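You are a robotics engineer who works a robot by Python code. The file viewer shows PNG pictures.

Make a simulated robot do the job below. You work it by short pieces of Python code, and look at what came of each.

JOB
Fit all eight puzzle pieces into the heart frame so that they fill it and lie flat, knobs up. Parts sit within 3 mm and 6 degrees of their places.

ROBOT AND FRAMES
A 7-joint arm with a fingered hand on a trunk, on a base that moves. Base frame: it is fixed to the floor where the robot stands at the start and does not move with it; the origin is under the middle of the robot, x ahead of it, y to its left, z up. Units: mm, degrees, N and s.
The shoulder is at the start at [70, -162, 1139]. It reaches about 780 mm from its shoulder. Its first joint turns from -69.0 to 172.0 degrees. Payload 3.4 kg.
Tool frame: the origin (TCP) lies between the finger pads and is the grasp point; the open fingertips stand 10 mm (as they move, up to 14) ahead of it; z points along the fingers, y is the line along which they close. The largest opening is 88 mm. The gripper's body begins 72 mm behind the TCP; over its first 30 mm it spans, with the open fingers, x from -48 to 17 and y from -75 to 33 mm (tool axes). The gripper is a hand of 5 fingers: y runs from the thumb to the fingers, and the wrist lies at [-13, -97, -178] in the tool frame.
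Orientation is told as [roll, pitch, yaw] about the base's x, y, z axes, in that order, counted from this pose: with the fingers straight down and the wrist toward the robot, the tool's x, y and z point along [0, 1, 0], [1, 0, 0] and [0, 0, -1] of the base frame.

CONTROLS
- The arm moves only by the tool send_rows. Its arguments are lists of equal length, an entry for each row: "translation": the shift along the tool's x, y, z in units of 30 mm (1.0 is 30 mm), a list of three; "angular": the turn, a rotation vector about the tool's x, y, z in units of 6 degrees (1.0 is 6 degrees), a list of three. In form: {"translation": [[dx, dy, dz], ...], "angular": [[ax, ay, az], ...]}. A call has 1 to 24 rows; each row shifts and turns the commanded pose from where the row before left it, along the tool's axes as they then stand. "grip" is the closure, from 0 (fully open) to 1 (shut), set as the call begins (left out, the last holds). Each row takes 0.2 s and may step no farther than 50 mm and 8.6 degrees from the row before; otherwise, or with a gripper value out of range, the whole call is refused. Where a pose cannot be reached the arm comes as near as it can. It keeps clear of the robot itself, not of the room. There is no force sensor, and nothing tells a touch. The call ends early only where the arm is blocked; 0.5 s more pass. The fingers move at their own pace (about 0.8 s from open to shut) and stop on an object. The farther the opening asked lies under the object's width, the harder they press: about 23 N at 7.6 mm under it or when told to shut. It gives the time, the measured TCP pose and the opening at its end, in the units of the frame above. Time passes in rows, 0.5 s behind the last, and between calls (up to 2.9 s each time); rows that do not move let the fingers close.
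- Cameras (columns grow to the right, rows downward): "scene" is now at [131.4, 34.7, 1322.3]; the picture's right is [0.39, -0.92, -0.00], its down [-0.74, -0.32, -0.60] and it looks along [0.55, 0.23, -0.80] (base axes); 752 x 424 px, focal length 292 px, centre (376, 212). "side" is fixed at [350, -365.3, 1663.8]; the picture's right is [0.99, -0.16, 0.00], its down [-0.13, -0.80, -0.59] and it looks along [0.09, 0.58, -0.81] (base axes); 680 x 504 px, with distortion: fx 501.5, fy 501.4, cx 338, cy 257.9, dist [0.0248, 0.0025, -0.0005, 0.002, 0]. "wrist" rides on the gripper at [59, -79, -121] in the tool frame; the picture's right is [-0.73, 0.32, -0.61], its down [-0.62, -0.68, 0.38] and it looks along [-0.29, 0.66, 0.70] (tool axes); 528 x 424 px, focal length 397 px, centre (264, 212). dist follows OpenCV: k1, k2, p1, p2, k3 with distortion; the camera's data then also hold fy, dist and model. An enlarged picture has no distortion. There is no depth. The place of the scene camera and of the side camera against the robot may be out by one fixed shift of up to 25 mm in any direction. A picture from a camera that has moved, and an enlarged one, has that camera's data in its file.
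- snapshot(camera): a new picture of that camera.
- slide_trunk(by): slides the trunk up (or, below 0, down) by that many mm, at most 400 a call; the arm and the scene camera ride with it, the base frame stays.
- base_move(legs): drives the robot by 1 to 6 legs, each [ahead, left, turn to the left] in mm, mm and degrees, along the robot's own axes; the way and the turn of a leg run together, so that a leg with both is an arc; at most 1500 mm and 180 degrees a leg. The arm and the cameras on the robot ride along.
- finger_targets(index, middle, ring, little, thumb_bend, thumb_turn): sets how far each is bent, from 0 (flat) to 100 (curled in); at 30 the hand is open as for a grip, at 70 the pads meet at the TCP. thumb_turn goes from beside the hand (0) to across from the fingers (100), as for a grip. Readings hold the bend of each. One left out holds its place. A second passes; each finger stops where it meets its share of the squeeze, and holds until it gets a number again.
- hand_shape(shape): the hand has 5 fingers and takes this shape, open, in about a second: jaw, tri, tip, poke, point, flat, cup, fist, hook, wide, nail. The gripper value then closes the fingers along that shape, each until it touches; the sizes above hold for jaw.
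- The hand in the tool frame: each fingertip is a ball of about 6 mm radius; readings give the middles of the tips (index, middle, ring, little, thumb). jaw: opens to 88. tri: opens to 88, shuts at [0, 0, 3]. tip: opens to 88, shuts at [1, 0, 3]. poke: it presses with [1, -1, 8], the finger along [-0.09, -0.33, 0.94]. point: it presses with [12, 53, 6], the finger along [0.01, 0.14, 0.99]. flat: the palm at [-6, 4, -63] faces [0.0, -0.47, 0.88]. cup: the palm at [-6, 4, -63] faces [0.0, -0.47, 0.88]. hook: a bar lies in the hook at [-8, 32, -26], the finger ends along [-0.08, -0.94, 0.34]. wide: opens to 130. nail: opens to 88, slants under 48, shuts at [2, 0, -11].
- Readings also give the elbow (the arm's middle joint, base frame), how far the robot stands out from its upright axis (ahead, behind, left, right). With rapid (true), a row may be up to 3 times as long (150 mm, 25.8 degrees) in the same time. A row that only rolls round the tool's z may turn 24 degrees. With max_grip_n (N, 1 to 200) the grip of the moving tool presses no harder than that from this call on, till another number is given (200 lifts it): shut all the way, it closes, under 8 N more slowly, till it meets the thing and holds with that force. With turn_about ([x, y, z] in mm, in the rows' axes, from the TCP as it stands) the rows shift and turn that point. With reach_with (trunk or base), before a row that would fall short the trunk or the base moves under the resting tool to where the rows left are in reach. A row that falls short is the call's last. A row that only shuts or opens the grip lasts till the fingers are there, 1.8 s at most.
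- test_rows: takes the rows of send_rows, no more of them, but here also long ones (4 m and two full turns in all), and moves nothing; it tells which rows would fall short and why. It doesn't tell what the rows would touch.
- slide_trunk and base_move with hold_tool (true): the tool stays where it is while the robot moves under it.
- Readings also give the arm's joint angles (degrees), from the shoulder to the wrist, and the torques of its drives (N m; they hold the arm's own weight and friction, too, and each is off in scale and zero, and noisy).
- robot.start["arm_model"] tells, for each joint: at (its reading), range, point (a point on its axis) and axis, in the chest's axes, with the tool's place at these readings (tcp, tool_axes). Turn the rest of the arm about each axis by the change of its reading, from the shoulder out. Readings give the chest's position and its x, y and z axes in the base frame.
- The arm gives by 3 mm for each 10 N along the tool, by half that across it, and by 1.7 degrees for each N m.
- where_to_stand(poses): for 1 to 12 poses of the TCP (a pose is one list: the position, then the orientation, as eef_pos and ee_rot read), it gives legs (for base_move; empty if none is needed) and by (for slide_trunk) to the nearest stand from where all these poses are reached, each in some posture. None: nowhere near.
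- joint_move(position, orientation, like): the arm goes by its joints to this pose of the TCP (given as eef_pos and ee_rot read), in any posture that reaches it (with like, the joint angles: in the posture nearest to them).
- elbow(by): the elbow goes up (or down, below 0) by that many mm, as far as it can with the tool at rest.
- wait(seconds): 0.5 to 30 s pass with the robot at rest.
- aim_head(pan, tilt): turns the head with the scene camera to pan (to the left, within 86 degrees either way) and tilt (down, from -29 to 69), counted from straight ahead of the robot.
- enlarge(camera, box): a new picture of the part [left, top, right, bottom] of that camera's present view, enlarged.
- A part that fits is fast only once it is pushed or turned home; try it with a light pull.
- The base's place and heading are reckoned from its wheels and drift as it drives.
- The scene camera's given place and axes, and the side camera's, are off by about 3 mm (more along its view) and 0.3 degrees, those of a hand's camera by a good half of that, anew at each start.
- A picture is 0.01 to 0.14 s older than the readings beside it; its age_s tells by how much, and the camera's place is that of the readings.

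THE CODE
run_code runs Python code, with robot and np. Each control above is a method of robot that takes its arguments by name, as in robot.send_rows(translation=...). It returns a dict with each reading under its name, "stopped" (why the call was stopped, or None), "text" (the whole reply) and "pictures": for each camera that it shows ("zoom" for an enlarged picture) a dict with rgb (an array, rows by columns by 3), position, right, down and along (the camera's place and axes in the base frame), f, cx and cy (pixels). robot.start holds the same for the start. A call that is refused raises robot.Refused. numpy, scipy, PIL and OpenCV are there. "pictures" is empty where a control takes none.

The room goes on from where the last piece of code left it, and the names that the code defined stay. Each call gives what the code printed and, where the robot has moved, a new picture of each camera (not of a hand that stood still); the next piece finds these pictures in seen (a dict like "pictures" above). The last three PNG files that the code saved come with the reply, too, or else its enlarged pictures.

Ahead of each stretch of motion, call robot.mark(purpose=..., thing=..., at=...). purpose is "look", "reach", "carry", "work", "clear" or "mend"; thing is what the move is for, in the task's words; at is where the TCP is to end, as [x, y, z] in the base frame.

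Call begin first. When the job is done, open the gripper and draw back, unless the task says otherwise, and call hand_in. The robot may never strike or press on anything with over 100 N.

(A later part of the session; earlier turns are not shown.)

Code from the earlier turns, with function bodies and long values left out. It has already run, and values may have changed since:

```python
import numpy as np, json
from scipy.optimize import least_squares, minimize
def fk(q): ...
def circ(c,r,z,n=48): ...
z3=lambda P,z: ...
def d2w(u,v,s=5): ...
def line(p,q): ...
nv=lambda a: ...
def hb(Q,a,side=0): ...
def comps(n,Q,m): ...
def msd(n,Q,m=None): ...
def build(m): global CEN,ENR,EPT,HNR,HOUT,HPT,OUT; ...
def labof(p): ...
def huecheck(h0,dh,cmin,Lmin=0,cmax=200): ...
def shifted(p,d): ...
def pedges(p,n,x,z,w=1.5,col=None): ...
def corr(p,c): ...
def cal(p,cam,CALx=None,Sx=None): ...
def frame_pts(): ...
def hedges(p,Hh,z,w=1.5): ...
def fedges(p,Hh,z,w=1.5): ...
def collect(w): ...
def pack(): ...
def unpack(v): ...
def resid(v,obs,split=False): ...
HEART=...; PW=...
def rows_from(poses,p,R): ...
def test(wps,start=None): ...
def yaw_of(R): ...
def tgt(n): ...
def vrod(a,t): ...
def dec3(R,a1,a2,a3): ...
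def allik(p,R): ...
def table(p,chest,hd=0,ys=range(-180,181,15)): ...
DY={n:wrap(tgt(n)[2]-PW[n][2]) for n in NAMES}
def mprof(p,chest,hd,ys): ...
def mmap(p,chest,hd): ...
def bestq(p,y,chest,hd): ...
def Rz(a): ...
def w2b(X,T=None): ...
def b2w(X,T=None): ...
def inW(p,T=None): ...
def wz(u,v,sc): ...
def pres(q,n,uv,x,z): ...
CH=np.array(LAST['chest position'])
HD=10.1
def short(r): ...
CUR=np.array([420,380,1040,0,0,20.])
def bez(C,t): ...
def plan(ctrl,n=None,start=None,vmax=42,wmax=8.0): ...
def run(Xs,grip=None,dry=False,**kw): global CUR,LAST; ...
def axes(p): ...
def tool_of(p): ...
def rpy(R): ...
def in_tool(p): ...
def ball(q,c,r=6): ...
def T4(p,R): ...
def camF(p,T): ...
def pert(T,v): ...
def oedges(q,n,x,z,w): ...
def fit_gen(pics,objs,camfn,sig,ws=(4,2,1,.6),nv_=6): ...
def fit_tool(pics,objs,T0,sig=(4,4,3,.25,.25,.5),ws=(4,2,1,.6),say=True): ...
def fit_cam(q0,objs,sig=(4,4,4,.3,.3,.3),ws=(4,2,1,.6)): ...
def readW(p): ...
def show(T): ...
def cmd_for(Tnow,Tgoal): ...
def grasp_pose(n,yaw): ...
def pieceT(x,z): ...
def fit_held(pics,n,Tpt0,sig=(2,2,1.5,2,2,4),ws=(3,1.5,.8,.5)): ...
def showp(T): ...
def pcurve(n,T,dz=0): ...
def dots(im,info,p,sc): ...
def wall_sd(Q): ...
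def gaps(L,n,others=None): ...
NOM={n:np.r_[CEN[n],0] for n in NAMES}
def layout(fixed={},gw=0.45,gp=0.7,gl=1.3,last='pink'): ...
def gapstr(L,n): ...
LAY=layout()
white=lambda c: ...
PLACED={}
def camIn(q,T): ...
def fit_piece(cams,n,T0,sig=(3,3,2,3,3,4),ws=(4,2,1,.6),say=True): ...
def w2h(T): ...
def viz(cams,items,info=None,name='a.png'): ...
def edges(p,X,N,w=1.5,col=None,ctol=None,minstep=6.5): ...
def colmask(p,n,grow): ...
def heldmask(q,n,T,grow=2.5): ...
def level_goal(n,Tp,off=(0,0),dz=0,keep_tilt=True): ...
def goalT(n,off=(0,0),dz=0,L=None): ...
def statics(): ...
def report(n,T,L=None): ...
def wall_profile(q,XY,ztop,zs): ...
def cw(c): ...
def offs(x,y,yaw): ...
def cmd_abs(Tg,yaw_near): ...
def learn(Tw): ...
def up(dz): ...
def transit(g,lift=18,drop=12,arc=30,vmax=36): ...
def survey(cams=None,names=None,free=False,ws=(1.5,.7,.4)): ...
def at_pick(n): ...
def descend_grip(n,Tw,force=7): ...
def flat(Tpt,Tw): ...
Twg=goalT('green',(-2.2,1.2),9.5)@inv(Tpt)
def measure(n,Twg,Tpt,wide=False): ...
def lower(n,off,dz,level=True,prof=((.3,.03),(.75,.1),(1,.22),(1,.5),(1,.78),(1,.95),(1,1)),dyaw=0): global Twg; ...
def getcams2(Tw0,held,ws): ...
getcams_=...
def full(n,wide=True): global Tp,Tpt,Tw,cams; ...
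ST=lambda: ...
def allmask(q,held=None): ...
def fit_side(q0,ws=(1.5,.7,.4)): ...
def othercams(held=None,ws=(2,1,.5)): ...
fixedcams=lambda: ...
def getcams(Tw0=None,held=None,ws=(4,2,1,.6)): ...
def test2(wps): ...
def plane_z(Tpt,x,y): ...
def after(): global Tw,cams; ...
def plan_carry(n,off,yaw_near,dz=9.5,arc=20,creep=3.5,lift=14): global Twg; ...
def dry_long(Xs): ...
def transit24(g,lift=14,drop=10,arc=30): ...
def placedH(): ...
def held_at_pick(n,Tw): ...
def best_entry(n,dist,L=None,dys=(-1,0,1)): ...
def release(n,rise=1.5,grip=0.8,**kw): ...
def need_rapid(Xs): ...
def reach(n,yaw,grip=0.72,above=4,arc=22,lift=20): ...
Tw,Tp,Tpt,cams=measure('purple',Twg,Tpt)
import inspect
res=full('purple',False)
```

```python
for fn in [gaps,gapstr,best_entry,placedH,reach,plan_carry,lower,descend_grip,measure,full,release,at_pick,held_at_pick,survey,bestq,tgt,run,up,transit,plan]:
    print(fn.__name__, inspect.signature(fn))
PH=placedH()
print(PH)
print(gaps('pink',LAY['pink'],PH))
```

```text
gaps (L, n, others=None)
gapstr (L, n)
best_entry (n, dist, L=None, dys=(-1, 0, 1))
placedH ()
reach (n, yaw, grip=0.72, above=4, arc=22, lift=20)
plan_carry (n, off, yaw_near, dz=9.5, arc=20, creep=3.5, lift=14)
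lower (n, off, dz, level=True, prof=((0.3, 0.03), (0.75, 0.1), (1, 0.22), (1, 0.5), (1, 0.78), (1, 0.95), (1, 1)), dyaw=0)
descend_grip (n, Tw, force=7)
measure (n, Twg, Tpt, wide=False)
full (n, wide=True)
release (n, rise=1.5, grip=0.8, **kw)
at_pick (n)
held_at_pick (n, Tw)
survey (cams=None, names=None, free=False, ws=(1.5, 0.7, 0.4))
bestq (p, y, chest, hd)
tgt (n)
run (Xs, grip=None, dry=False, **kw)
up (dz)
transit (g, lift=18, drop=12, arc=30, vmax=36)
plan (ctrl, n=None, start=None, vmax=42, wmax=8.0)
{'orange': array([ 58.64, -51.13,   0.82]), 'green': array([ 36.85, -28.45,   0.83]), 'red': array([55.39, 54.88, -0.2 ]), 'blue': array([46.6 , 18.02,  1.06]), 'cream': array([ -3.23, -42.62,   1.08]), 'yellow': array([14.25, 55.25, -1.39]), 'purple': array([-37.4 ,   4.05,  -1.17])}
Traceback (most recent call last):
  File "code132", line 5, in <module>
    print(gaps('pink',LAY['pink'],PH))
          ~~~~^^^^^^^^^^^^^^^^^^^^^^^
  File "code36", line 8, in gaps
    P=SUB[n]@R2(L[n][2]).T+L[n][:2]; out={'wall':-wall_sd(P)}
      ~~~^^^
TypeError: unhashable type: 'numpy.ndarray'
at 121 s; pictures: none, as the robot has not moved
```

```python
def pinkgaps(o):
    L=dict(placedH()); L['pink']=np.array(LAY['pink'])+np.array(o)
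    return gaps(L,'pink')
print(pinkgaps([0,0,0]))
def cost(o):
    g=pinkgaps(o); return -min(g.values())
def centre_pink():
    bb=None
    for st in ([0,0,0],[.3,-.5,0],[.3,-.3,.5],[.3,-.3,-.5]):
        rr=minimize(cost,st,method='Nelder-Mead',options=dict(xatol=1e-3,fatol=1e-3,initial_simplex=np.array(st)+np.r_[np.zeros((1,3)),0.5*np.eye(3)]))
        if bb is None or rr.fun<bb.fun: bb=rr
    return bb
bb=centre_pink()
print(bb.x,-bb.fun,{k:round(v,2) for k,v in pinkgaps(bb.x).items()})
for dyaw in (-2,-1,0,1,2):
    rr=minimize(lambda o:cost([o[0],o[1],dyaw]),[0.2,-0.3],method='Nelder-Mead',options=dict(initial_simplex=np.array([[0,0],[.5,0],[0,-.5]])))
    print(dyaw,rr.x.round(2),round(-rr.fun,2))
print('pink outline',np.round(OUT['pink'][::max(1,len(OUT['pink'])//12)],1))
# knob directions
pk=np.array(LAY['pink'][:2])
for n,v in placedH().items():
    d=v[:2]-pk; print(n,round(np.hypot(*d),1),round(np.degrees(np.arctan2(d[1],d[0]))+HEART[2],0))
print(tgt('pink'))
```

```text
{'wall': array([51.04, 50.26, 49.49, 48.72, 47.95, 47.13, 45.66, 44.2 , 42.74, 41.28, 39.82, 38.36, 36.9 , 35.43, 33.97, 32.51, 31.05, 29.59, 28.13, 26.67, 25.2 ,
       23.74, 22.28, 20.82, 19.36, 17.9 , 16.43, 14.97, 13.51, 12.05, 10.59,  9.13,  7.67,  6.2 ,  4.74,  3.28,  1.82,  0.97,  0.97,  0.97,  0.97,  0.97,
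        0.97,  0.96,  1.58,  2.84,  4.1 ,  5.35,  6.61,  7.87,  9.13, 10.39, 11.64, 12.9 , 14.16, 15.42, 16.68, 17.94, 19.19, 20.45, 21.71, 22.97, 24.23,
       25.49, 26.74, 28.  , 29.26, 30.52, 31.78, 33.04, 34.29, 35.55, 35.15, 34.33, 33.51, 32.7 , 31.88, 31.06, 30.25, 29.43, 28.61, 29.21, 30.43, 31.66,
       32.88, 34.1 , 35.33, 36.55, 37.77, 39.  , 40.22, 41.44, 42.67, 43.89, 45.11, 46.34, 47.56, 48.78, 50.01, 51.23, 52.5 , 53.78, 55.07, 56.35, 57.64,
       58.92, 58.83, 58.06, 57.28, 56.51, 55.74, 54.97, 54.19, 53.42, 52.65, 51.87, 51.1 ]), 'orange': array([ 58.74,  59.33,  59.92,  60.51,  61.1 ,  61.75,  63.24,  64.74,  66.23,  67.73,  69.22,  70.71,  72.21,  73.7 ,  75.2 ,  76.69,  78.18,  79.68,  81.17,
        82.66,  84.16,  85.65,  87.15,  88.64,  90.13,  91.63,  93.12,  94.62,  96.11,  97.6 ,  99.1 , 100.59, 102.09, 103.58, 105.07, 106.57, 108.06, 109.02,
       109.22, 109.43, 109.63, 109.84, 110.05, 110.25, 109.81, 108.67, 107.54, 106.4 , 105.27, 104.13, 103.  , 101.86, 100.72,  99.59,  98.45,  97.32,  96.18,
        95.05,  93.91,  92.78,  91.64,  90.51,  89.37,  88.24,  87.1 ,  85.97,  84.83,  83.7 ,  82.56,  81.43,  80.29,  79.16,  78.02,  76.89,  75.75,  74.62,
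        73.48,  72.35,  71.21,  70.08,  68.94,  67.86,  66.83,  65.8 ,  64.78,  63.75,  62.72,  61.7 ,  60.67,  59.64,  58.61,  57.59,  56.56,  55.53,  54.51,
        53.48,  52.45,  51.43,  50.4 ,  49.37,  49.25,  49.84,  50.43,  51.02,  51.61,  52.2 ,  52.79,  53.38,  53.97,  54.56,  55.15,  55.74,  56.33,  56.92,
        57.51,  58.1 ,  58.69]), 'green': array([25.29, 26.66, 28.02, 29.39, 30.75, 32.11, 33.12, 34.14, 35.15, 36.16, 37.18, 38.19, 39.2 , 40.22, 41.23, 42.25, 43.26, 44.27, 45.29, 46.3 , 47.31,
       48.33, 49.34, 50.35, 51.37, 52.38, 53.39, 54.41, 55.42, 56.43, 57.45, 58.46, 59.47, 60.49, 61.5 , 62.51, 63.53, 63.74, 62.89, 62.05, 61.2 , 60.35,
       59.5 , 58.65, 57.47, 55.97, 54.47, 52.97, 51.47, 49.98, 48.48, 46.98, 45.48, 43.98, 42.48, 40.98, 39.48, 37.98, 36.48, 34.98, 33.48, 31.98, 30.48,
       28.98, 27.48, 25.98, 24.48, 22.98, 21.49, 19.99, 18.49, 16.99, 15.49, 13.99, 12.49, 12.73, 13.06, 13.39, 13.72, 14.06, 14.39, 13.48, 12.03, 10.58,
        9.13,  7.69,  6.24,  4.79,  3.34,  2.81,  2.79,  2.77,  2.74,  2.72,  2.7 ,  2.67,  2.65,  2.63,  2.6 ,  2.58,  3.34,  4.7 ,  6.07,  7.43,  8.8 ,
       10.16, 11.53, 12.89, 14.26, 15.62, 16.99, 18.35, 19.72, 21.08, 22.45, 23.81, 25.18]), 'red': array([34.46, 32.98, 31.49, 30.01, 28.52, 27.1 , 26.83, 26.58, 26.32, 26.07, 25.81, 25.56, 25.3 , 25.05, 24.79, 24.54, 24.28, 24.03, 23.77, 23.52, 23.26,
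       23.9 , 25.33, 26.76, 28.18, 29.61, 31.04, 32.47, 33.9 , 35.32, 36.75, 38.18, 39.61, 41.03, 42.46, 43.89, 45.32, 46.48, 47.25, 48.03, 48.8 , 49.57,
       50.34, 51.11, 51.19, 50.53, 49.87, 49.21, 48.54, 47.88, 47.22, 46.56, 45.9 , 45.24, 44.58, 43.91, 44.15, 45.39, 46.63, 47.87, 49.11, 50.35, 51.59,
       52.83, 54.07, 55.31, 56.55, 57.79, 59.03, 60.27, 61.52, 62.76, 64.  , 65.24, 66.48, 67.72, 68.96, 70.2 , 71.44, 72.68, 73.92, 73.76, 72.97, 72.18,
       71.39, 70.6 , 69.81, 69.02, 68.23, 67.44, 66.64, 65.85, 65.06, 64.27, 63.48, 62.69, 61.9 , 61.11, 60.32, 59.53, 58.34, 56.85, 55.37, 53.89, 52.4 ,
       50.92, 49.43, 47.95, 46.46, 44.98, 43.49, 42.01, 40.52, 39.04, 37.55, 36.07, 34.58]), 'blue': array([ 1.58,  1.55,  1.52,  1.49,  1.46,  1.51,  2.93,  4.35,  5.76,  7.18,  8.6 , 10.02, 11.43, 12.85, 14.27, 15.68, 17.1 , 18.52, 19.94, 21.35, 22.77,
       24.19, 25.61, 27.02, 28.44, 29.86, 31.28, 32.69, 34.11, 35.53, 36.94, 38.36, 39.78, 41.2 , 42.61, 44.03, 45.45, 46.62, 47.42, 48.22, 49.02, 49.82,
       50.61, 51.41, 51.53, 50.89, 50.26, 49.63, 49.  , 48.37, 47.74, 47.11, 46.47, 45.84, 45.21, 44.58, 43.95, 43.32, 42.69, 42.05, 41.42, 40.79, 40.16,
       39.53, 38.9 , 38.26, 37.63, 37.  , 36.37, 35.74, 35.11, 34.48, 33.84, 33.21, 32.58, 31.95, 31.32, 30.69, 30.06, 29.42, 28.79, 27.62, 26.23, 24.85,
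       23.46, 22.08, 20.69, 19.3 , 17.92, 16.53, 15.15, 13.76, 12.38, 10.99,  9.6 ,  8.22,  6.83,  5.45,  4.06,  2.68,  2.04,  2.01,  1.99,  1.96,  1.93,
        1.9 ,  1.87,  1.84,  1.81,  1.78,  1.75,  1.72,  1.69,  1.67,  1.64,  1.61,  1.58]), 'cream': array([29.25, 30.19, 31.14, 32.08, 33.03, 33.88, 33.07, 32.69, 33.71, 34.73, 35.74, 36.76, 37.78, 38.8 , 39.82, 40.84, 41.85, 42.87, 43.89, 44.91, 45.93,
       46.94, 47.96, 48.98, 50.  , 51.02, 52.04, 53.05, 54.07, 55.09, 56.11, 57.13, 58.14, 59.16, 60.18, 61.2 , 62.22, 62.44, 61.59, 60.75, 59.91, 59.06,
       58.22, 57.38, 56.2 , 54.7 , 53.2 , 51.7 , 50.2 , 48.7 , 47.2 , 45.7 , 44.2 , 42.71, 41.21, 39.71, 38.21, 36.71, 35.21, 33.71, 32.21, 30.71, 29.21,
       27.71, 26.21, 24.71, 23.21, 21.71, 20.21, 18.71, 17.21, 15.71, 14.21, 12.71, 11.21,  9.71,  8.21,  6.71,  5.21,  3.71,  2.22,  1.71,  1.69,  1.66,
        1.63,  1.6 ,  1.57,  1.54,  1.51,  1.48,  1.45,  1.42,  2.76,  4.2 ,  5.65,  7.1 ,  8.54,  9.99, 11.43, 12.88, 14.05, 15.  , 15.94, 16.89, 17.83,
       18.78, 19.72, 20.67, 21.61, 22.56, 23.5 , 24.45, 25.39, 26.34, 27.28, 28.22, 29.17]), 'yellow': array([ 8.71,  7.29,  5.88,  4.46,  3.05,  1.7 ,  1.73,  1.77,  1.8 ,  1.84,  1.87,  1.91,  1.94,  1.98,  2.01,  2.05,  2.08,  2.12,  2.15,  2.19,  2.22,
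        2.26,  2.3 ,  2.33,  2.37,  2.4 ,  2.44,  2.47,  2.51,  2.54,  2.58,  2.61,  2.65,  2.68,  2.72,  2.75,  2.79,  3.46,  4.92,  6.39,  7.86,  9.33,
       10.8 , 12.27, 13.56, 14.61, 15.66, 16.72, 17.77, 18.83, 19.88, 20.94, 21.99, 23.04, 24.1 , 25.15, 26.21, 27.26, 28.31, 29.37, 30.42, 31.48, 32.53,
       33.58, 34.64, 35.69, 36.75, 37.8 , 38.86, 39.91, 40.96, 42.02, 43.07, 44.13, 45.18, 46.23, 47.29, 48.34, 49.4 , 50.45, 51.5 , 51.12, 50.1 , 49.08,
       48.06, 47.04, 46.01, 44.99, 43.97, 42.95, 41.92, 40.9 , 39.88, 38.86, 37.83, 36.81, 35.79, 34.77, 33.74, 32.72, 31.47, 30.05, 28.64, 27.22, 25.81,
       24.39, 22.98, 21.56, 20.15, 18.73, 17.32, 15.9 , 14.49, 13.07, 11.66, 10.24,  8.83]), 'purple': array([41.05, 41.68, 42.31, 42.94, 43.57, 44.11, 43.02, 41.92, 40.82, 39.72, 38.62, 37.52, 36.42, 35.32, 34.22, 33.12, 32.03, 30.93, 29.83, 28.73, 27.63,
       26.53, 25.43, 24.33, 23.23, 22.13, 21.03, 19.93, 18.84, 17.74, 16.64, 15.54, 14.44, 13.34, 12.24, 11.14, 10.04,  8.86,  7.62,  6.37,  5.13,  3.89,
        2.64,  1.4 ,  0.76,  0.79,  0.82,  0.85,  0.88,  0.91,  0.94,  0.97,  1.  ,  1.03,  1.06,  1.09,  1.12,  1.14,  1.17,  1.2 ,  1.23,  1.26,  1.29,
        1.32,  1.35,  1.38,  1.41,  1.44,  1.47,  1.5 ,  1.53,  1.56,  1.59,  1.62,  1.64,  1.67,  1.7 ,  1.73,  1.76,  1.79,  1.82,  2.88,  4.38,  5.88,
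        7.38,  8.88, 10.38, 11.88, 13.38, 14.88, 16.38, 17.88, 19.38, 20.88, 22.38, 23.88, 25.38, 26.88, 28.38, 29.88, 30.9 , 31.53, 32.16, 32.79, 33.42,
       34.05, 34.69, 35.32, 35.95, 36.58, 37.21, 37.84, 38.47, 39.1 , 39.73, 40.37, 41.  ])}
Traceback (most recent call last):
  File "code133", line 13, in <module>
    bb=centre_pink()
  File "code133", line 10, in centre_pink
    rr=minimize(cost,st,method='Nelder-Mead',options=dict(xatol=1e-3,fatol=1e-3,initial_simplex=np.array(st)+np.r_[np.zeros((1,3)),0.5*np.eye(3)]))
  File "code133", line 6, in cost
    g=pinkgaps(o); return -min(g.values())
                           ~~~^^^^^^^^^^^^
ValueError: The truth value of an array with more than one element is ambiguous. Use a.any() or a.all()
at 121 s; pictures: none, as the robot has not moved
```

```python
def pinkgaps(o):
    L=dict(placedH()); L['pink']=np.array(LAY['pink'])+np.array(o)
    return {k:float(np.min(v)) for k,v in gaps(L,'pink').items()}
print({k:round(v,2) for k,v in pinkgaps([0,0,0]).items()})
bb=centre_pink()
print(bb.x,-bb.fun,{k:round(v,2) for k,v in pinkgaps(bb.x).items()})
for dyaw in (-2,-1,0,1,2):
    rr=minimize(lambda o:cost([o[0],o[1],dyaw]),[0.2,-0.3],method='Nelder-Mead',options=dict(initial_simplex=np.array([[0,0],[.5,0],[0,-.5]])))
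    print(dyaw,rr.x.round(2),round(-rr.fun,2))
pk=np.array(LAY['pink'][:2])
for n,v in placedH().items():
    d=v[:2]-pk; print(n,round(np.hypot(*d),1),round(np.degrees(np.arctan2(d[1],d[0]))+HEART[2],0))
print(tgt('pink'))
for y in (0,10,15,20,30,40):
    try:
        print(y,'pick',bestq(w2b(np.r_[PW['pink'][:2],850]),y,CH,HD) )
    except Exception as ex: print('err',ex); break
```

```text
{'wall': 0.96, 'orange': 49.25, 'green': 2.58, 'red': 23.26, 'blue': 1.46, 'cream': 1.42, 'yellow': 1.7, 'purple': 0.76}
[ 0.04 -0.23 -0.89] 1.1974211102391985 {'wall': 1.2, 'orange': 49.21, 'green': 2.17, 'red': 23.43, 'blue': 1.2, 'cream': 1.2, 'yellow': 2.13, 'purple': 1.2}
-2 [0.08 0.14] 1.03
-1 [ 0.02 -0.23] 1.19
0 [0.36 0.12] 1.14
1 [0.71 0.05] 0.98
2 [0.82 0.08] 0.61
orange 90.5 -39.0
green 59.1 -39.0
red 70.0 43.0
blue 49.2 12.0
cream 58.2 -82.0
yellow 43.1 76.0
purple 36.7 -153.0
[447.64 210.17   8.92]
0 pick (np.float64(16.172324811597065), array([  98.11,   -6.83, -125.48,   79.81,   64.49,  -63.15,  111.16]), np.float64(55.0))
10 pick (np.float64(20.753630445602724), array([  96.14,   -2.25, -122.  ,   82.99,   58.36,  -60.23,  102.96]), np.float64(59.99999999999999))
15 pick (np.float64(22.15981274744658), array([  96.31,   -0.84, -122.15,   84.14,   57.09,  -57.02,   99.33]), np.float64(59.99999999999999))
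20 pick (np.float64(24.350429315725535), array([  93.76,    2.08, -118.33,   85.01,   54.16,  -56.65,   92.88]), np.float64(65.0))
30 pick (np.float64(28.463968019489784), array([  91.06,    5.96, -114.38,   85.88,   52.41,  -52.54,   80.73]), np.float64(70.0))
40 pick (np.float64(32.21979995783559), array([  88.11,    9.22, -110.06,   85.57,   53.67,  -48.33,   66.19]), np.float64(75.0))
at 121 s; pictures: none, as the robot has not moved
```

```python
r=reach('pink',22,arc=26)
print(CUR)
```

```text
[488.59 508.24 854.08   0.01   0.03  21.85]
[[415, 191, 861, 13], [415, 191, 868, 13], [416, 197, 875, 13], [420, 215, 882, 14], [427, 243, 886, 14], [434, 273, 889, 15], [441, 303, 890, 16], [448, 334, 891, 17], [455, 364, 890, 18], [462, 395, 889, 19], [469, 425, 887, 20], [476, 455, 884, 20], [483, 483, 880, 21], [487, 502, 874, 22], [489, 508, 868, 22], [489, 508, 862, 22], [489, 508, 858, 22], [489, 508, 855, 22], [489, 508, 854, 22]]
every row is in reach
max step 31.2 0.85
cmd [488.59 508.24 854.08   0.01   0.03  21.85] got [489.4, 509.4, 854.3] [-0.2, 0.0, 21.7] w 24.1 t 125.3 stop None
[[6.8, 18.1, 3.3], [-8.1, 19.0, 3.5], [-20.6, -6.1, -45.1], [-29.5, -6.7, -52.3], [0.1, -18.9, 1.5]] [84.7, 6.0, -106.0, 85.3, 47.1, -64.2, 83.7]
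[488.59 508.24 854.08   0.01   0.03  21.85]
at 125 s; pictures: scene, wrist, side
```

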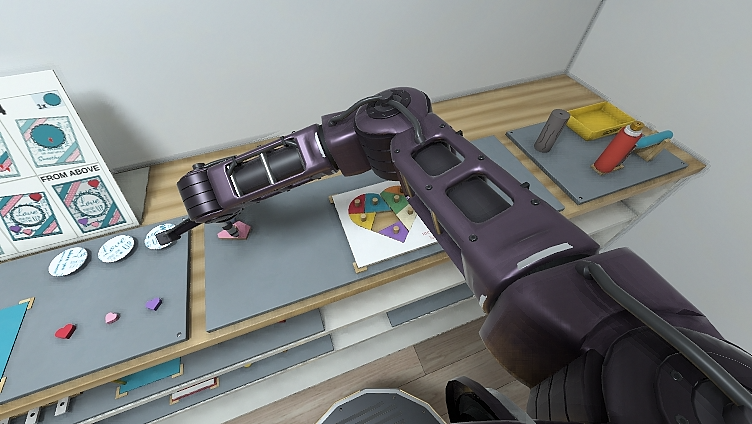

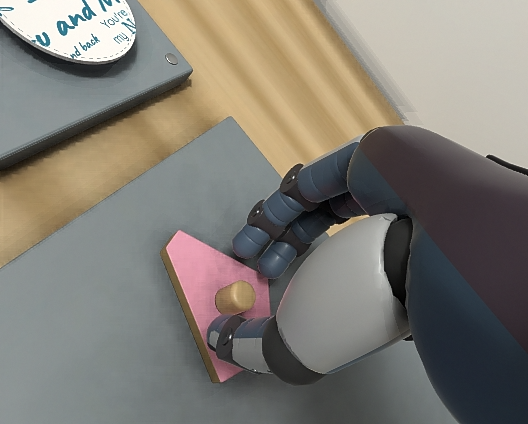

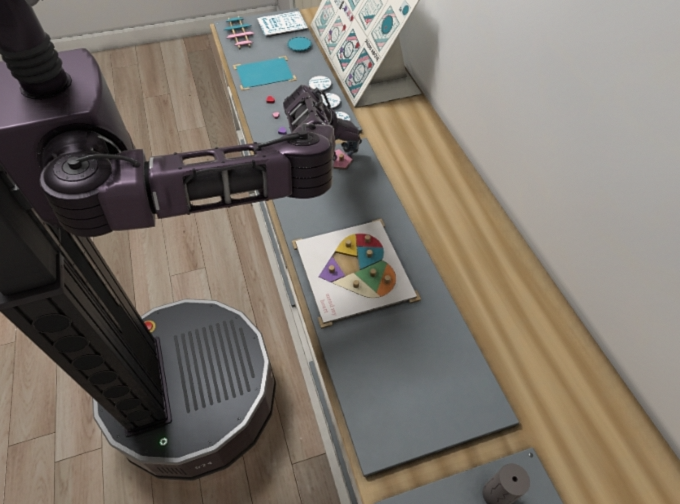

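```python
Tw=at_pick('pink'); learn(Tw)
survey()
print({k:round(v,2) for k,v in pinkgaps([0,0,0]).items()})
bb=centre_pink()
print(bb.x,-bb.fun)
```

```text
fit ['pink', 'frame'] d [ 1.89  1.93 -0.56  0.    0.07 -0.06] sd [0.09 0.06 0.14 0.13 0.11 0.11] n 113 / 113 mad 0.05
knob foot in tool [-0.95 -2.2  15.24] tool [486.67 513.8  852.    -0.12  -0.03  21.83]
 vision-cmd [ 2.16  3.25 -2.08 -0.14 -0.07 -0.2 ]
  scene 181 / 183 mad 0.04 moved [-0.64 -0.15  0.29]
  side: frame shift [-0.01  0.12  0.03] sd [0.03 0.04 0.03] 321 / 321 mad 0.05
orange moved [-0.06 -0.24 -0.06] pts [87, 166] inl 233 mad 0.35 sd [0.06 0.11 0.13]
green moved [-0.02 -0.18 -0.01] pts [146, 191] inl 330 mad 0.11 sd [0.03 0.04 0.08]
red moved [ 0.04 -0.06 -0.01] pts [142, 132] inl 248 mad 0.30 sd [0.06 0.05 0.14]
blue moved [ 0.01 -0.11 -0.  ] pts [169, 169] inl 283 mad 0.30 sd [0.05 0.04 0.11]
cream moved [ 0.25  0.   -0.41] pts [127, 196] inl 321 mad 0.28 sd [0.06 0.05 0.08]
yellow moved [-0.   -0.03 -0.01] pts [147, 155] inl 299 mad 0.09 sd [0.03 0.04 0.1 ]
purple moved [-0.06  0.1  -0.13] pts [150, 150] inl 240 mad 0.17 sd [0.04 0.04 0.12]
 orange off target [ 0.08 -0.25  0.47] tilt [ 0. -0.] above seat -0.00..0.00 gaps wall 0.07 green 0.11 cream 0.58
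 green off target [-0.18 -1.41  0.54] tilt [-0. -0.] above seat 0.00..0.01 gaps wall 1.70 orange 0.11 blue 2.27 cream -0.20
 red off target [ 0.37  0.   -0.44] tilt [-0. -0.] above seat 0.00..0.00 gaps wall 0.17 blue 0.10 yellow 0.00
 blue off target [0.36 0.25 0.21] tilt [-0. -0.] above seat 0.00..0.00 gaps wall 0.20 green 2.28 red 0.09 yellow 0.54
 cream off target [ 0.25 -0.41  0.4 ] tilt [0. 0.] above seat 0.00..0.00 gaps wall -0.03 orange 0.58 green -0.20 purple 1.14
 yellow off target [ 0.7   0.69 -1.35] tilt [ 0. -0.] above seat 0.00..0.00 gaps wall 0.11 red -0.02 blue 0.52
 purple off target [-0.04 -0.4  -1.25] tilt [ 0. -0.] above seat 0.00..0.00 gaps wall -0.04 cream 1.17
{'wall': 0.96, 'orange': 49.32, 'green': 2.75, 'red': 23.22, 'blue': 1.47, 'cream': 1.58, 'yellow': 1.67, 'purple': 0.71}
[-0.05 -0.32 -1.25] 1.2160172303762873
at 125 s; pictures: b.png
```

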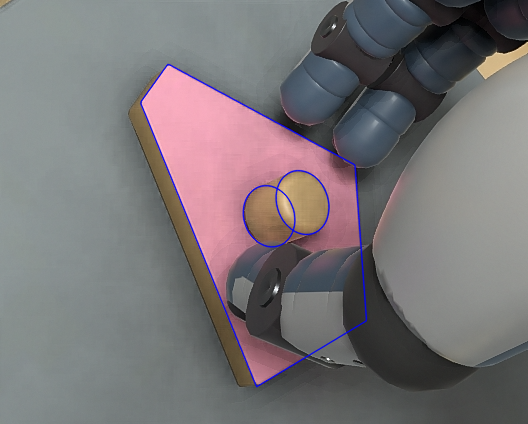

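```python
Tw=descend_grip('pink',Tw,force=7)
print(CUR)
```

```text
corr [-1.93 -1.9  -3.44 -0.   -0.    0.  ]
cmd [486.66 506.34 850.64   0.01   0.03  21.85] got [487.9, 506.9, 851.4] [-0.2, 0.0, 21.7] w 24.1 t 126.2 stop None
 fit ['pink', 'frame'] d [ 0.18 -0.58 -0.   -0.   -0.    0.04] sd [0.17 0.06 0.24 0.14 0.14 0.15] n 85 / 86 mad 0.03
knob foot in tool [ 0.7   0.35 11.8 ]
cmd [486.66 506.34 850.64   0.01   0.03  21.85] got [487.7, 507.1, 851.5] [-0.2, 0.0, 21.7] w 5.8 t 127.8 stop None
[[7.1, 10.1, 2.2], [-6.6, 7.1, 3.2], [-21.4, -5.6, -49.4], [-29.8, -6.8, -53.6], [0.4, -9.1, 2.3]]
[486.66 506.34 850.64   0.01   0.03  21.85]
at 128 s; pictures: scene, wrist, side, 626_zoom.png, 627_zoom.png
```

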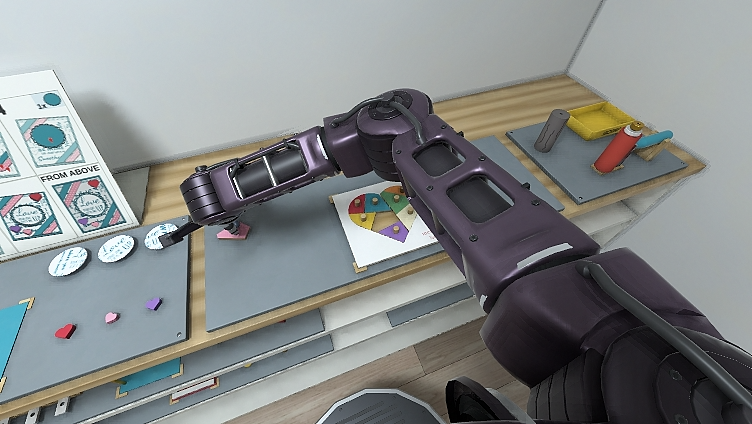

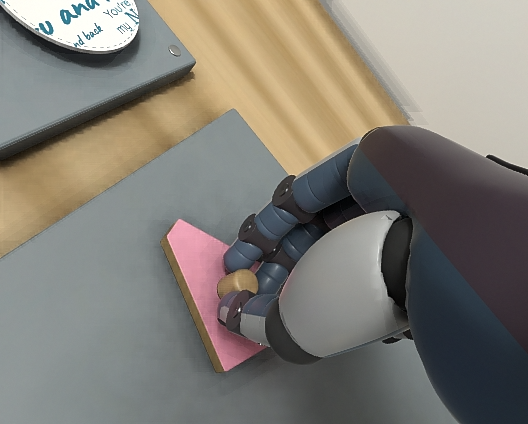

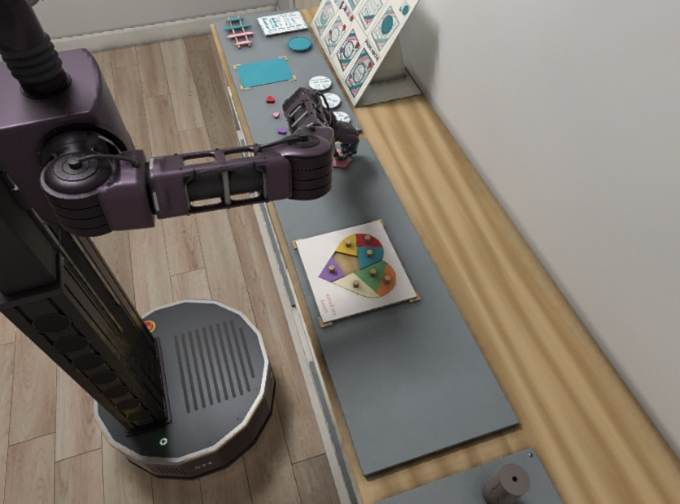

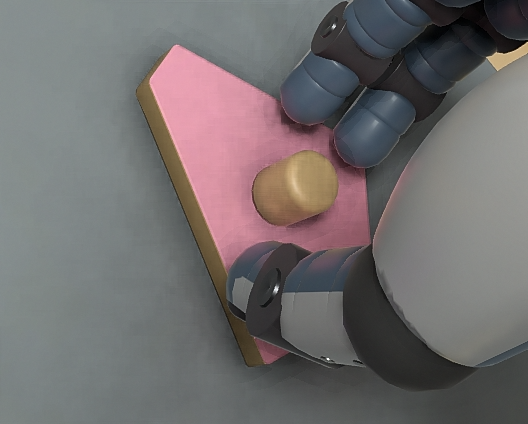

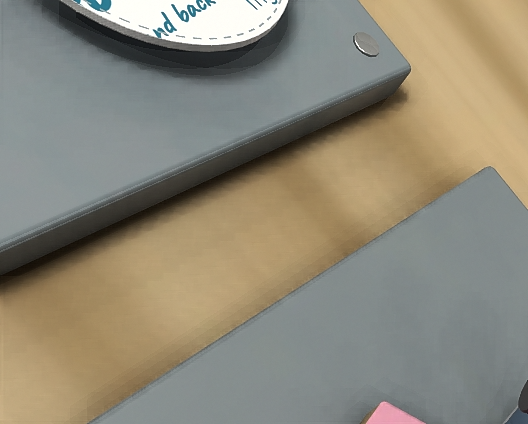

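```python
Tpt=held_at_pick('pink',Tw)
g,Xs,Tq=plan_carry('pink',(0.0,-0.25),56,dz=10.5,arc=30,creep=2,lift=14)
print(g); print(len(Xs)); print(np.round(np.array(Xs),1))
```

```text
held [-0.85  1.06  0.66 -1.17  1.28  0.5 ] [91, 88, 48] inl 227 mad 0.05 sd [0.05 0.03 0.07 0.18 0.2  0.13]
[449.77 204.03 863.82  -0.25  -1.75  53.38]
18 [[487, 506, 853, 22], [487, 506, 858, 22], [486, 501, 866, 22], [484, 483, 875, 24], [480, 453, 881, 27], [476, 421, 886, 31], [472, 389, 889, 34], [468, 357, 891, 37], [464, 325, 892, 41], [461, 292, 892, 44], [457, 260, 890, 48], [453, 230, 886, 51], [451, 211, 881, 53], [450, 204, 874, 53], [450, 204, 869, 53], [450, 204, 866, 53], [450, 204, 865, 53], [450, 204, 864, 53]]
[449.77 204.03 863.82  -0.25  -1.75  53.38]
18
[[486.7 506.3 853.4   0.    0.   21.9]
 [486.7 506.3 858.3   0.    0.   21.9]
 [486.  500.9 866.5   0.    0.   22.4]
 [483.8 482.5 874.6  -0.   -0.1  24.3]
 [480.2 453.1 881.4  -0.   -0.3  27.4]
 [476.3 421.1 886.   -0.1  -0.5  30.7]
 [472.3 389.  889.   -0.1  -0.7  34.1]
 [468.4 356.8 890.9  -0.1  -0.8  37.4]
 [464.5 324.5 891.7  -0.1  -1.   40.8]
 [460.5 292.2 891.5  -0.2  -1.2  44.2]
 [456.6 260.  889.9  -0.2  -1.4  47.5]
 [452.9 230.  886.3  -0.2  -1.6  50.7]
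 [450.6 210.6 880.8  -0.2  -1.7  52.7]
 [449.8 204.  873.8  -0.3  -1.7  53.4]
 [449.8 204.  869.3  -0.3  -1.7  53.4]
 [449.8 204.  866.3  -0.3  -1.7  53.4]
 [449.8 204.  864.6  -0.3  -1.7  53.4]
 [449.8 204.  863.8  -0.3  -1.7  53.4]]
at 128 s; pictures: b.png
```

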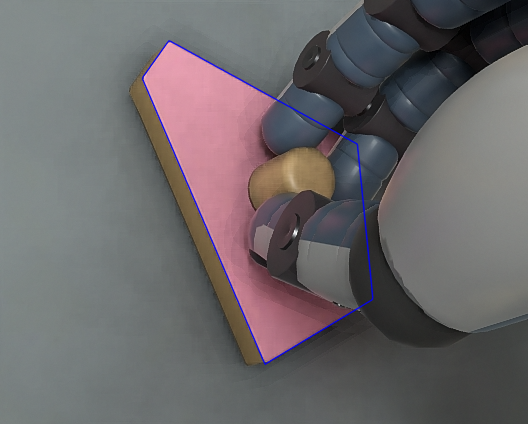

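```python
robot.mark(purpose='carry',thing='pink puzzle piece',at=[float(g[0]),float(g[1]),float(g[2]-10)])
r=run(Xs); Tpt=Tq
print(CUR)
```

```text
cmd [449.77 204.03 863.82  -0.25  -1.75  53.38] got [451.2, 204.7, 866.0] [-0.1, -1.8, 53.3] w 6.4 t 131.7 stop None
[449.77 204.03 863.82  -0.25  -1.75  53.38]
at 132 s; pictures: scene, wrist, side
```

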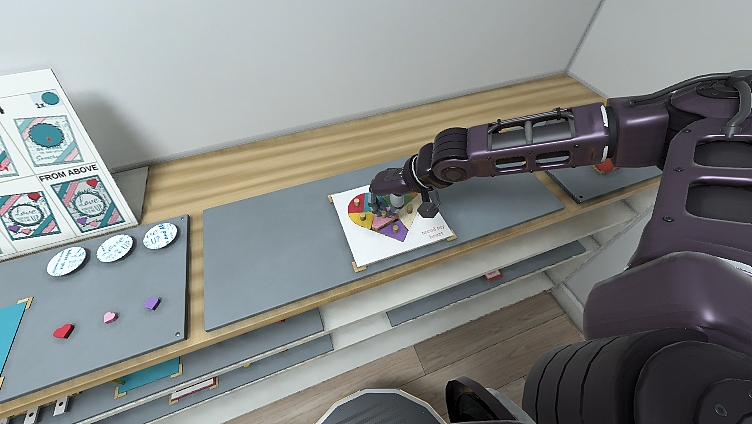

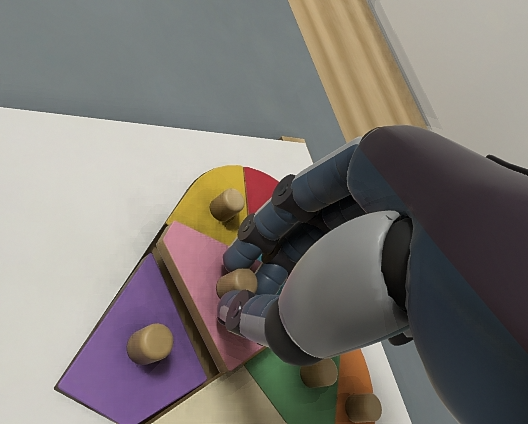

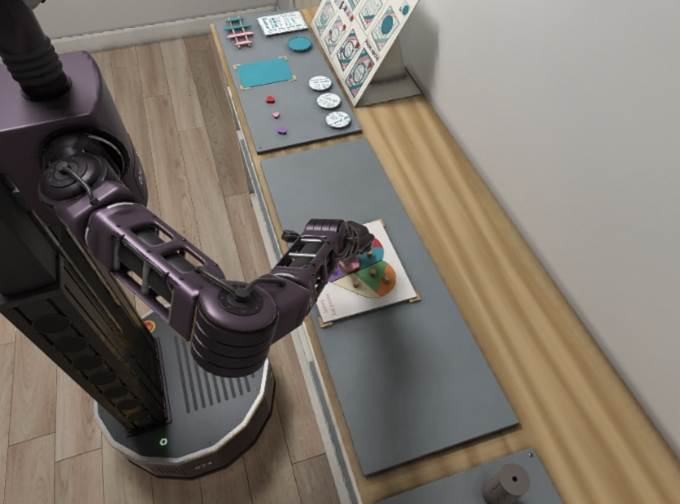

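```python
Tw,Tp,Tpt,cams=measure('pink',Twg,Tpt,True)
```

```text
wrist 123 / 123 mad 0.04 sd [0.98 1.13 1.09 0.14 0.16 0.12] vs plan [0.48 0.06 0.23] vs read rot [0.02 0.08 0.  ]
  scene 189 / 191 mad 0.05 moved [-0.55 -0.67  0.16]
  side: frame shift [0.   0.1  0.02] sd [0.04 0.05 0.04] 178 / 184 mad 0.03
 piece pts [86, 84, 84, 41] inl 295 mad 0.10 sd [0.07 0.04 0.09 0.2  0.22 0.16]
 pink off target [0.14 0.18 2.04] tilt [1.05 0.2 ] above seat 10.25..11.14 gaps wall 0.56 green 3.00 blue 1.30 cream 1.40 yellow 0.86 purple -0.01
 slip in hand [ 0.54  0.08  0.02  0.03 -1.01 -2.11]
 vision-cmd [ 3.05  2.26 -1.26  0.15  0.04 -0.05]
at 132 s; pictures: a.png
```

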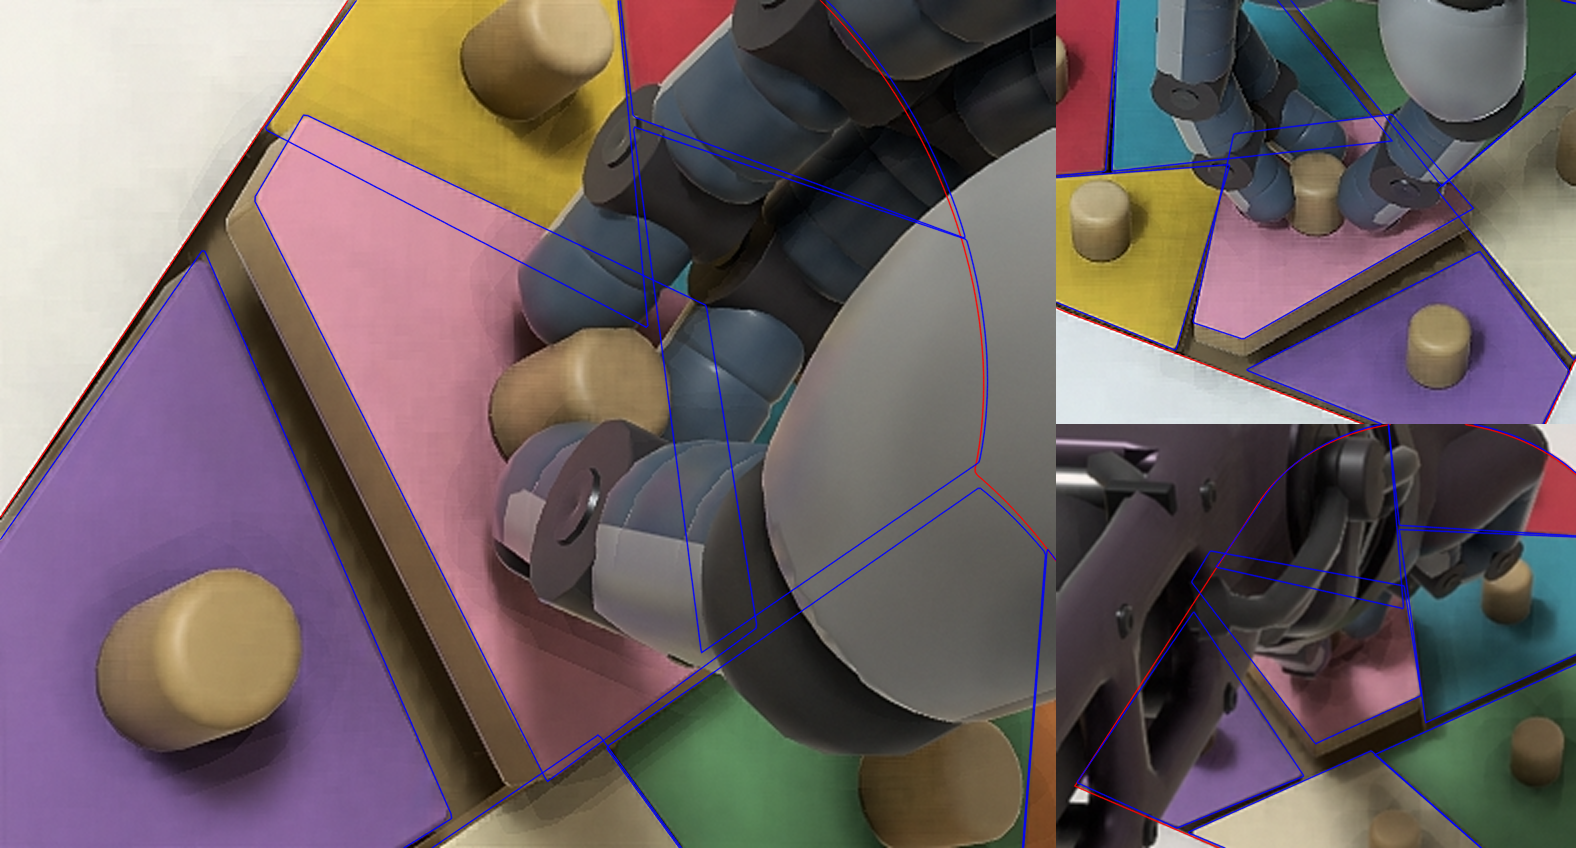

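```python
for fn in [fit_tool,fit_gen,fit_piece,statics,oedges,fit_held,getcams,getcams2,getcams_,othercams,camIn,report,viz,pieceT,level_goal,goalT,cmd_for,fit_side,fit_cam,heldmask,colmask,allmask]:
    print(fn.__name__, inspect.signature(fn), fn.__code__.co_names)
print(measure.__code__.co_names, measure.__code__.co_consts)
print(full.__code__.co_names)
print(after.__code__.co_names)
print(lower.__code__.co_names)
print(len(cams),[type(c) for c in cams])
```

```text
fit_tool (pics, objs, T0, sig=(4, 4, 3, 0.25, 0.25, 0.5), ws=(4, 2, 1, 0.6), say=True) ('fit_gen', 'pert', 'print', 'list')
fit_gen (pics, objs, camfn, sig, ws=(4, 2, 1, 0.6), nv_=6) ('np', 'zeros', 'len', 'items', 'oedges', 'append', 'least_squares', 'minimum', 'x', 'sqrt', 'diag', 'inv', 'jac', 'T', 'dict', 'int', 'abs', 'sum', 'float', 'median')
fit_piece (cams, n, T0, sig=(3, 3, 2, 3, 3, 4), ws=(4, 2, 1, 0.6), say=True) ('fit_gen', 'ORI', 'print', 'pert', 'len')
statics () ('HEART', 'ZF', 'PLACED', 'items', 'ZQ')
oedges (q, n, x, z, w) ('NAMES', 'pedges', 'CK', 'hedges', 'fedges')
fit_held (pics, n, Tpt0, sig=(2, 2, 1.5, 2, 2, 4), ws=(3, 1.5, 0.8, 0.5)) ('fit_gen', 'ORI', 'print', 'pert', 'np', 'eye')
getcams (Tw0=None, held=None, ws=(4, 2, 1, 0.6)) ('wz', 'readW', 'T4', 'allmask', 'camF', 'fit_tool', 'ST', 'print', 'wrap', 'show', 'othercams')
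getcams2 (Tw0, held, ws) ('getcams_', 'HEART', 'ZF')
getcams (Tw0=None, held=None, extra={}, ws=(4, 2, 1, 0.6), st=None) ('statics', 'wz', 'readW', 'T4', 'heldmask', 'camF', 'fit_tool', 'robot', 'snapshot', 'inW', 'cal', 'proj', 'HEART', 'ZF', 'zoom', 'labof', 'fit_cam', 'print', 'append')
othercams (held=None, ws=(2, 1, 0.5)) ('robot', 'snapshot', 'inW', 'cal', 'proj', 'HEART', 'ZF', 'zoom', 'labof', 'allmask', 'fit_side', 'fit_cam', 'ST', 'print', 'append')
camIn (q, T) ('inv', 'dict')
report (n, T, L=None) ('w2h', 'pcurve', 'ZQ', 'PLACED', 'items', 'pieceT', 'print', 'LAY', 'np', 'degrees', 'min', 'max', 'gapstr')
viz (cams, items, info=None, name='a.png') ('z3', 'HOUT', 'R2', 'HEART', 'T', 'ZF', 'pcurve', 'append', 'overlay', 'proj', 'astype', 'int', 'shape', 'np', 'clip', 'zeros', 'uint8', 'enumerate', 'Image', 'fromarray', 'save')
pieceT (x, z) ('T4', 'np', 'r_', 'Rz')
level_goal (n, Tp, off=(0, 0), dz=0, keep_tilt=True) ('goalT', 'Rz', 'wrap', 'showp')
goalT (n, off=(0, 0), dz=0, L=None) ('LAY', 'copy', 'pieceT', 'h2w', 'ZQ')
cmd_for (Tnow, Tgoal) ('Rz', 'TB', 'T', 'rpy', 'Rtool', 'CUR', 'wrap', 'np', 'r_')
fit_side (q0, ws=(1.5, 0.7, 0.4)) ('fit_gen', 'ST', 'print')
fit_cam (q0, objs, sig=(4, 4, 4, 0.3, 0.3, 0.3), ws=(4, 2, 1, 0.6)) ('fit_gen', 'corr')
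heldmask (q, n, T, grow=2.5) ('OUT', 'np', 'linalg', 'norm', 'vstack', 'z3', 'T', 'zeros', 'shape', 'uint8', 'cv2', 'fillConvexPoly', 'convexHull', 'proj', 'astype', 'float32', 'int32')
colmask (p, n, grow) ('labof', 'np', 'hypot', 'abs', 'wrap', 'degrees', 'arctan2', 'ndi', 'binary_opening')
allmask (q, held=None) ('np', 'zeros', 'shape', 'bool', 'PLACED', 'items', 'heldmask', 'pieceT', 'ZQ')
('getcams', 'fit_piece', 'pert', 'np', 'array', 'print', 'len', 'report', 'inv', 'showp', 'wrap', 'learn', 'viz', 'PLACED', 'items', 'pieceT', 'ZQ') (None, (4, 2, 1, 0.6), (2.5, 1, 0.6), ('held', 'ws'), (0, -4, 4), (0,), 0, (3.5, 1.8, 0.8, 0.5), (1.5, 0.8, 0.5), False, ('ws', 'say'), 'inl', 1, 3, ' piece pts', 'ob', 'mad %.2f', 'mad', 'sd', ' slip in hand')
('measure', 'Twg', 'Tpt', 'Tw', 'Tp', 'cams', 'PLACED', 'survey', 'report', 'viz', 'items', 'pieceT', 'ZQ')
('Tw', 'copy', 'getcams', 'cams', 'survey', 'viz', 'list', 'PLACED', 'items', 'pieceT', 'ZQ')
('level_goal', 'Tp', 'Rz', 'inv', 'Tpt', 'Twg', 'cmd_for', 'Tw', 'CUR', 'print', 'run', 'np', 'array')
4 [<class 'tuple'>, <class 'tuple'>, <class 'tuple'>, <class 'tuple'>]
at 132 s; pictures: none, as the robot has not moved
```

```python
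print(statics())
print([(type(c[0]),type(c[1]), c[0].keys() if hasattr(c[0],'keys') else None) for c in cams])
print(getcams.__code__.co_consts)
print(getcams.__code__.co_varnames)
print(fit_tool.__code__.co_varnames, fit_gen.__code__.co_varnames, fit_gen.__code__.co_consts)
print(ST)
print(show(Tw), showp(Tp))
```

```text
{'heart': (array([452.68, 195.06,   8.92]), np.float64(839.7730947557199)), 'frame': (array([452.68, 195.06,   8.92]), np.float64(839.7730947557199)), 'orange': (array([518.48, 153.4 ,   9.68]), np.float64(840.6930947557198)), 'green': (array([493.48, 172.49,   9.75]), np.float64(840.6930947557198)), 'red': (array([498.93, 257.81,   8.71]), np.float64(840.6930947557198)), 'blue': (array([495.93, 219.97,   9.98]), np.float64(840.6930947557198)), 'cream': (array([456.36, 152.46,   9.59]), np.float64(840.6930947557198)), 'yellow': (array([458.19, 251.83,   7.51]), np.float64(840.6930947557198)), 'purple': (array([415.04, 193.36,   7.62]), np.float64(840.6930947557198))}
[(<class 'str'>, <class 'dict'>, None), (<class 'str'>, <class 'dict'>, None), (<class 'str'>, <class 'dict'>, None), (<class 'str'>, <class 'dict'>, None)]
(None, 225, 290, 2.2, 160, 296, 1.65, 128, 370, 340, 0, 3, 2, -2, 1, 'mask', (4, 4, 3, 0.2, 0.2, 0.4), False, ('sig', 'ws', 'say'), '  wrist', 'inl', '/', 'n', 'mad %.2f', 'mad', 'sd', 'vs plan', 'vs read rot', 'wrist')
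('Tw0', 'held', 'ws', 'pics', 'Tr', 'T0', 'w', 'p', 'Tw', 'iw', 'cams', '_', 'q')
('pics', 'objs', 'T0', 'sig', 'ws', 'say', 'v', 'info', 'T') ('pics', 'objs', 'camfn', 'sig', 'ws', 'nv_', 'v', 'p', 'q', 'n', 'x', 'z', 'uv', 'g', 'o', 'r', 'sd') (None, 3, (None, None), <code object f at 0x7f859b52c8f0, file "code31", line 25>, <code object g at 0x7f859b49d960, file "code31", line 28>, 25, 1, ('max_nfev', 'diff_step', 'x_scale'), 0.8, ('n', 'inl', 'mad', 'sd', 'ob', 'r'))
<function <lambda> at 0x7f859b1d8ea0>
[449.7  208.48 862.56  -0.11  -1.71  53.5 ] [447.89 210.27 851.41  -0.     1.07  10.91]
at 132 s; pictures: none, as the robot has not moved
```

```python
print(ST(), [c[0] for c in cams], [list(c[1].keys()) for c in cams][0])
def getcams3(Tw0,held):
    # like getcams, but the wrist pose is fitted to frame + placed pieces
    cams=[]
    pics=[wz(225,290,2.2),wz(160,296,1.65),wz(128,370,1.65)]
    return pics
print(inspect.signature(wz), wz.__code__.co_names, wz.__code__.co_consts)
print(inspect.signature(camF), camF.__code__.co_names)
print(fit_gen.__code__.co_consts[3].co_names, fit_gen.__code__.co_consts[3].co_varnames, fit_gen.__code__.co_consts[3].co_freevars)
import dis
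dis.dis(getcams)
```

```text
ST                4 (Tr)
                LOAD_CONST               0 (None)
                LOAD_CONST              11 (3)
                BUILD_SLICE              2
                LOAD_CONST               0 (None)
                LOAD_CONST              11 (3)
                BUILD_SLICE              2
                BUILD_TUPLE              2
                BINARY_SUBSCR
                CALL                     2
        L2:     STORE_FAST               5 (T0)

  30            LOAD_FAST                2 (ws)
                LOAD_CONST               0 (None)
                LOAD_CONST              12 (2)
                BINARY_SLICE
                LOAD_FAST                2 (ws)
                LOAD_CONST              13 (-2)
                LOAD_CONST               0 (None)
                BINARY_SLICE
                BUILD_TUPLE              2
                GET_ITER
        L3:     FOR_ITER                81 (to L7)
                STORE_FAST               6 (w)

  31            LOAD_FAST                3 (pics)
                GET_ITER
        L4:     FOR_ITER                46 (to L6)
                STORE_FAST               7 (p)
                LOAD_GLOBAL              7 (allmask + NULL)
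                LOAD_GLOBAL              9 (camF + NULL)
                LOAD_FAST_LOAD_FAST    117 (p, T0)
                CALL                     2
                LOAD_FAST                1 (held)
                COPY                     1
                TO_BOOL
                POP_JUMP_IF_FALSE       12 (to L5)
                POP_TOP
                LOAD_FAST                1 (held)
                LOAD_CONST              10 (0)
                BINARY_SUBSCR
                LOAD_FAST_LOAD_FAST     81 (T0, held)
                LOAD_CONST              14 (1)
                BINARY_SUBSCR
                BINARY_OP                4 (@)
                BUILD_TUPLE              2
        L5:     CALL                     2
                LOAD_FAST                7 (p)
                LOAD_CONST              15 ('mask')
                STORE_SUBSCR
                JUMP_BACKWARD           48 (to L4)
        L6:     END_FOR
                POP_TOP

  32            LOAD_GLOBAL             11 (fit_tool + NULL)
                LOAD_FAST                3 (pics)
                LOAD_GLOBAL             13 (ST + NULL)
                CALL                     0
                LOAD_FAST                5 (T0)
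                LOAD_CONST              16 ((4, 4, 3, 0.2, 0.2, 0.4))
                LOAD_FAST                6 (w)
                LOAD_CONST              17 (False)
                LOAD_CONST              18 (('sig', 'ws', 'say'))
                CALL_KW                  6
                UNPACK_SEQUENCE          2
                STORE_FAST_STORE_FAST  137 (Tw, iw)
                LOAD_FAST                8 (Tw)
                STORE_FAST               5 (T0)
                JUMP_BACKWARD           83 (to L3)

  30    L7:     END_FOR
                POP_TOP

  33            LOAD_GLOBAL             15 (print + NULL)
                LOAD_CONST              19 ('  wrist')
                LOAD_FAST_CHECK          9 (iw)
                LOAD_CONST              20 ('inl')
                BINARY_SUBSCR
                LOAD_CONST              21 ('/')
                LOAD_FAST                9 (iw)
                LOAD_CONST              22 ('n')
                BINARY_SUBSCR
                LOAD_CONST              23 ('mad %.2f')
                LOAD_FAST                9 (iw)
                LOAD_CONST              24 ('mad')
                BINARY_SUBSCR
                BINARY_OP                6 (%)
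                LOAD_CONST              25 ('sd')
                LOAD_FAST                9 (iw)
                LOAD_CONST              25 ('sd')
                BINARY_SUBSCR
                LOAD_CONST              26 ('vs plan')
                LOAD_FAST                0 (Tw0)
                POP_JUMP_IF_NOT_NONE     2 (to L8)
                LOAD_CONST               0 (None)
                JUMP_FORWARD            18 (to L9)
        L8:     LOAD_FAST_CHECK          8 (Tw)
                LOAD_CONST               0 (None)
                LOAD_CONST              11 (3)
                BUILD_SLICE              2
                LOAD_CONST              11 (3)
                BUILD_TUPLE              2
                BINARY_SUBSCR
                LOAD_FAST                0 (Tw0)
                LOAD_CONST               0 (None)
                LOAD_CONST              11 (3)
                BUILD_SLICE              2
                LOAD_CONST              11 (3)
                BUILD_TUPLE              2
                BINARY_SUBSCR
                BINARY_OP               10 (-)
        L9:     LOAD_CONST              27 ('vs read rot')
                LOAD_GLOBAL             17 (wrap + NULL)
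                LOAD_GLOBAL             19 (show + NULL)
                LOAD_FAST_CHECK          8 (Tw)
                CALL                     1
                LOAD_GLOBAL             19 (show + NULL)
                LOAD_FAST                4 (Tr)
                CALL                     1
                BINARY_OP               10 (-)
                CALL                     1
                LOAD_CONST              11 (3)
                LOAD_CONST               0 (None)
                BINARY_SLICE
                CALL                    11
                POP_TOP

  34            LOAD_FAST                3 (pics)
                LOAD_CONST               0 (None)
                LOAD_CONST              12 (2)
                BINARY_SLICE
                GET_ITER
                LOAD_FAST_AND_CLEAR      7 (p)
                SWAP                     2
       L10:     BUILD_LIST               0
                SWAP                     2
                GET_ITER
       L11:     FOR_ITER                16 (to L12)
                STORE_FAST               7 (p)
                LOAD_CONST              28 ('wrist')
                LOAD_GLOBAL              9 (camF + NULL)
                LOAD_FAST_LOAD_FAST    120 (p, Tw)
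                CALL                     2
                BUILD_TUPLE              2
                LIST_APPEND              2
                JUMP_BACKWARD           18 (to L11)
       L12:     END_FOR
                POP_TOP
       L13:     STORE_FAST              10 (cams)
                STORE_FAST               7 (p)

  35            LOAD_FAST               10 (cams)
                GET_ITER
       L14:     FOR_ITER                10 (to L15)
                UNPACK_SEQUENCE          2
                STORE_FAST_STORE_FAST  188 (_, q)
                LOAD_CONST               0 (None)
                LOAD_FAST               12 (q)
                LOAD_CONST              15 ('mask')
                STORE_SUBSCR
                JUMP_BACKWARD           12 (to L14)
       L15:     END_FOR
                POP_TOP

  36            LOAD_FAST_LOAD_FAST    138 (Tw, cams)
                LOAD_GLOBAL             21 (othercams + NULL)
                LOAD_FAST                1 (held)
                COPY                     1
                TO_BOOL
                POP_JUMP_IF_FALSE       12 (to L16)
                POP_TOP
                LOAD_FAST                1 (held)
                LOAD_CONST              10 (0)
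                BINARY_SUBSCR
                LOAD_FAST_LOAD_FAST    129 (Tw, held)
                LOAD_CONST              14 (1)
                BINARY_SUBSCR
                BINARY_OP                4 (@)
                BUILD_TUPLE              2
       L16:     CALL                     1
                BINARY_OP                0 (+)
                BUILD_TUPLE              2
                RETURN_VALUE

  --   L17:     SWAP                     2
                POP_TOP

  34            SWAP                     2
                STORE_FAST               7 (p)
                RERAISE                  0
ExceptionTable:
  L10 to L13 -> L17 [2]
at 132 s; pictures: none, as the robot has not moved
```

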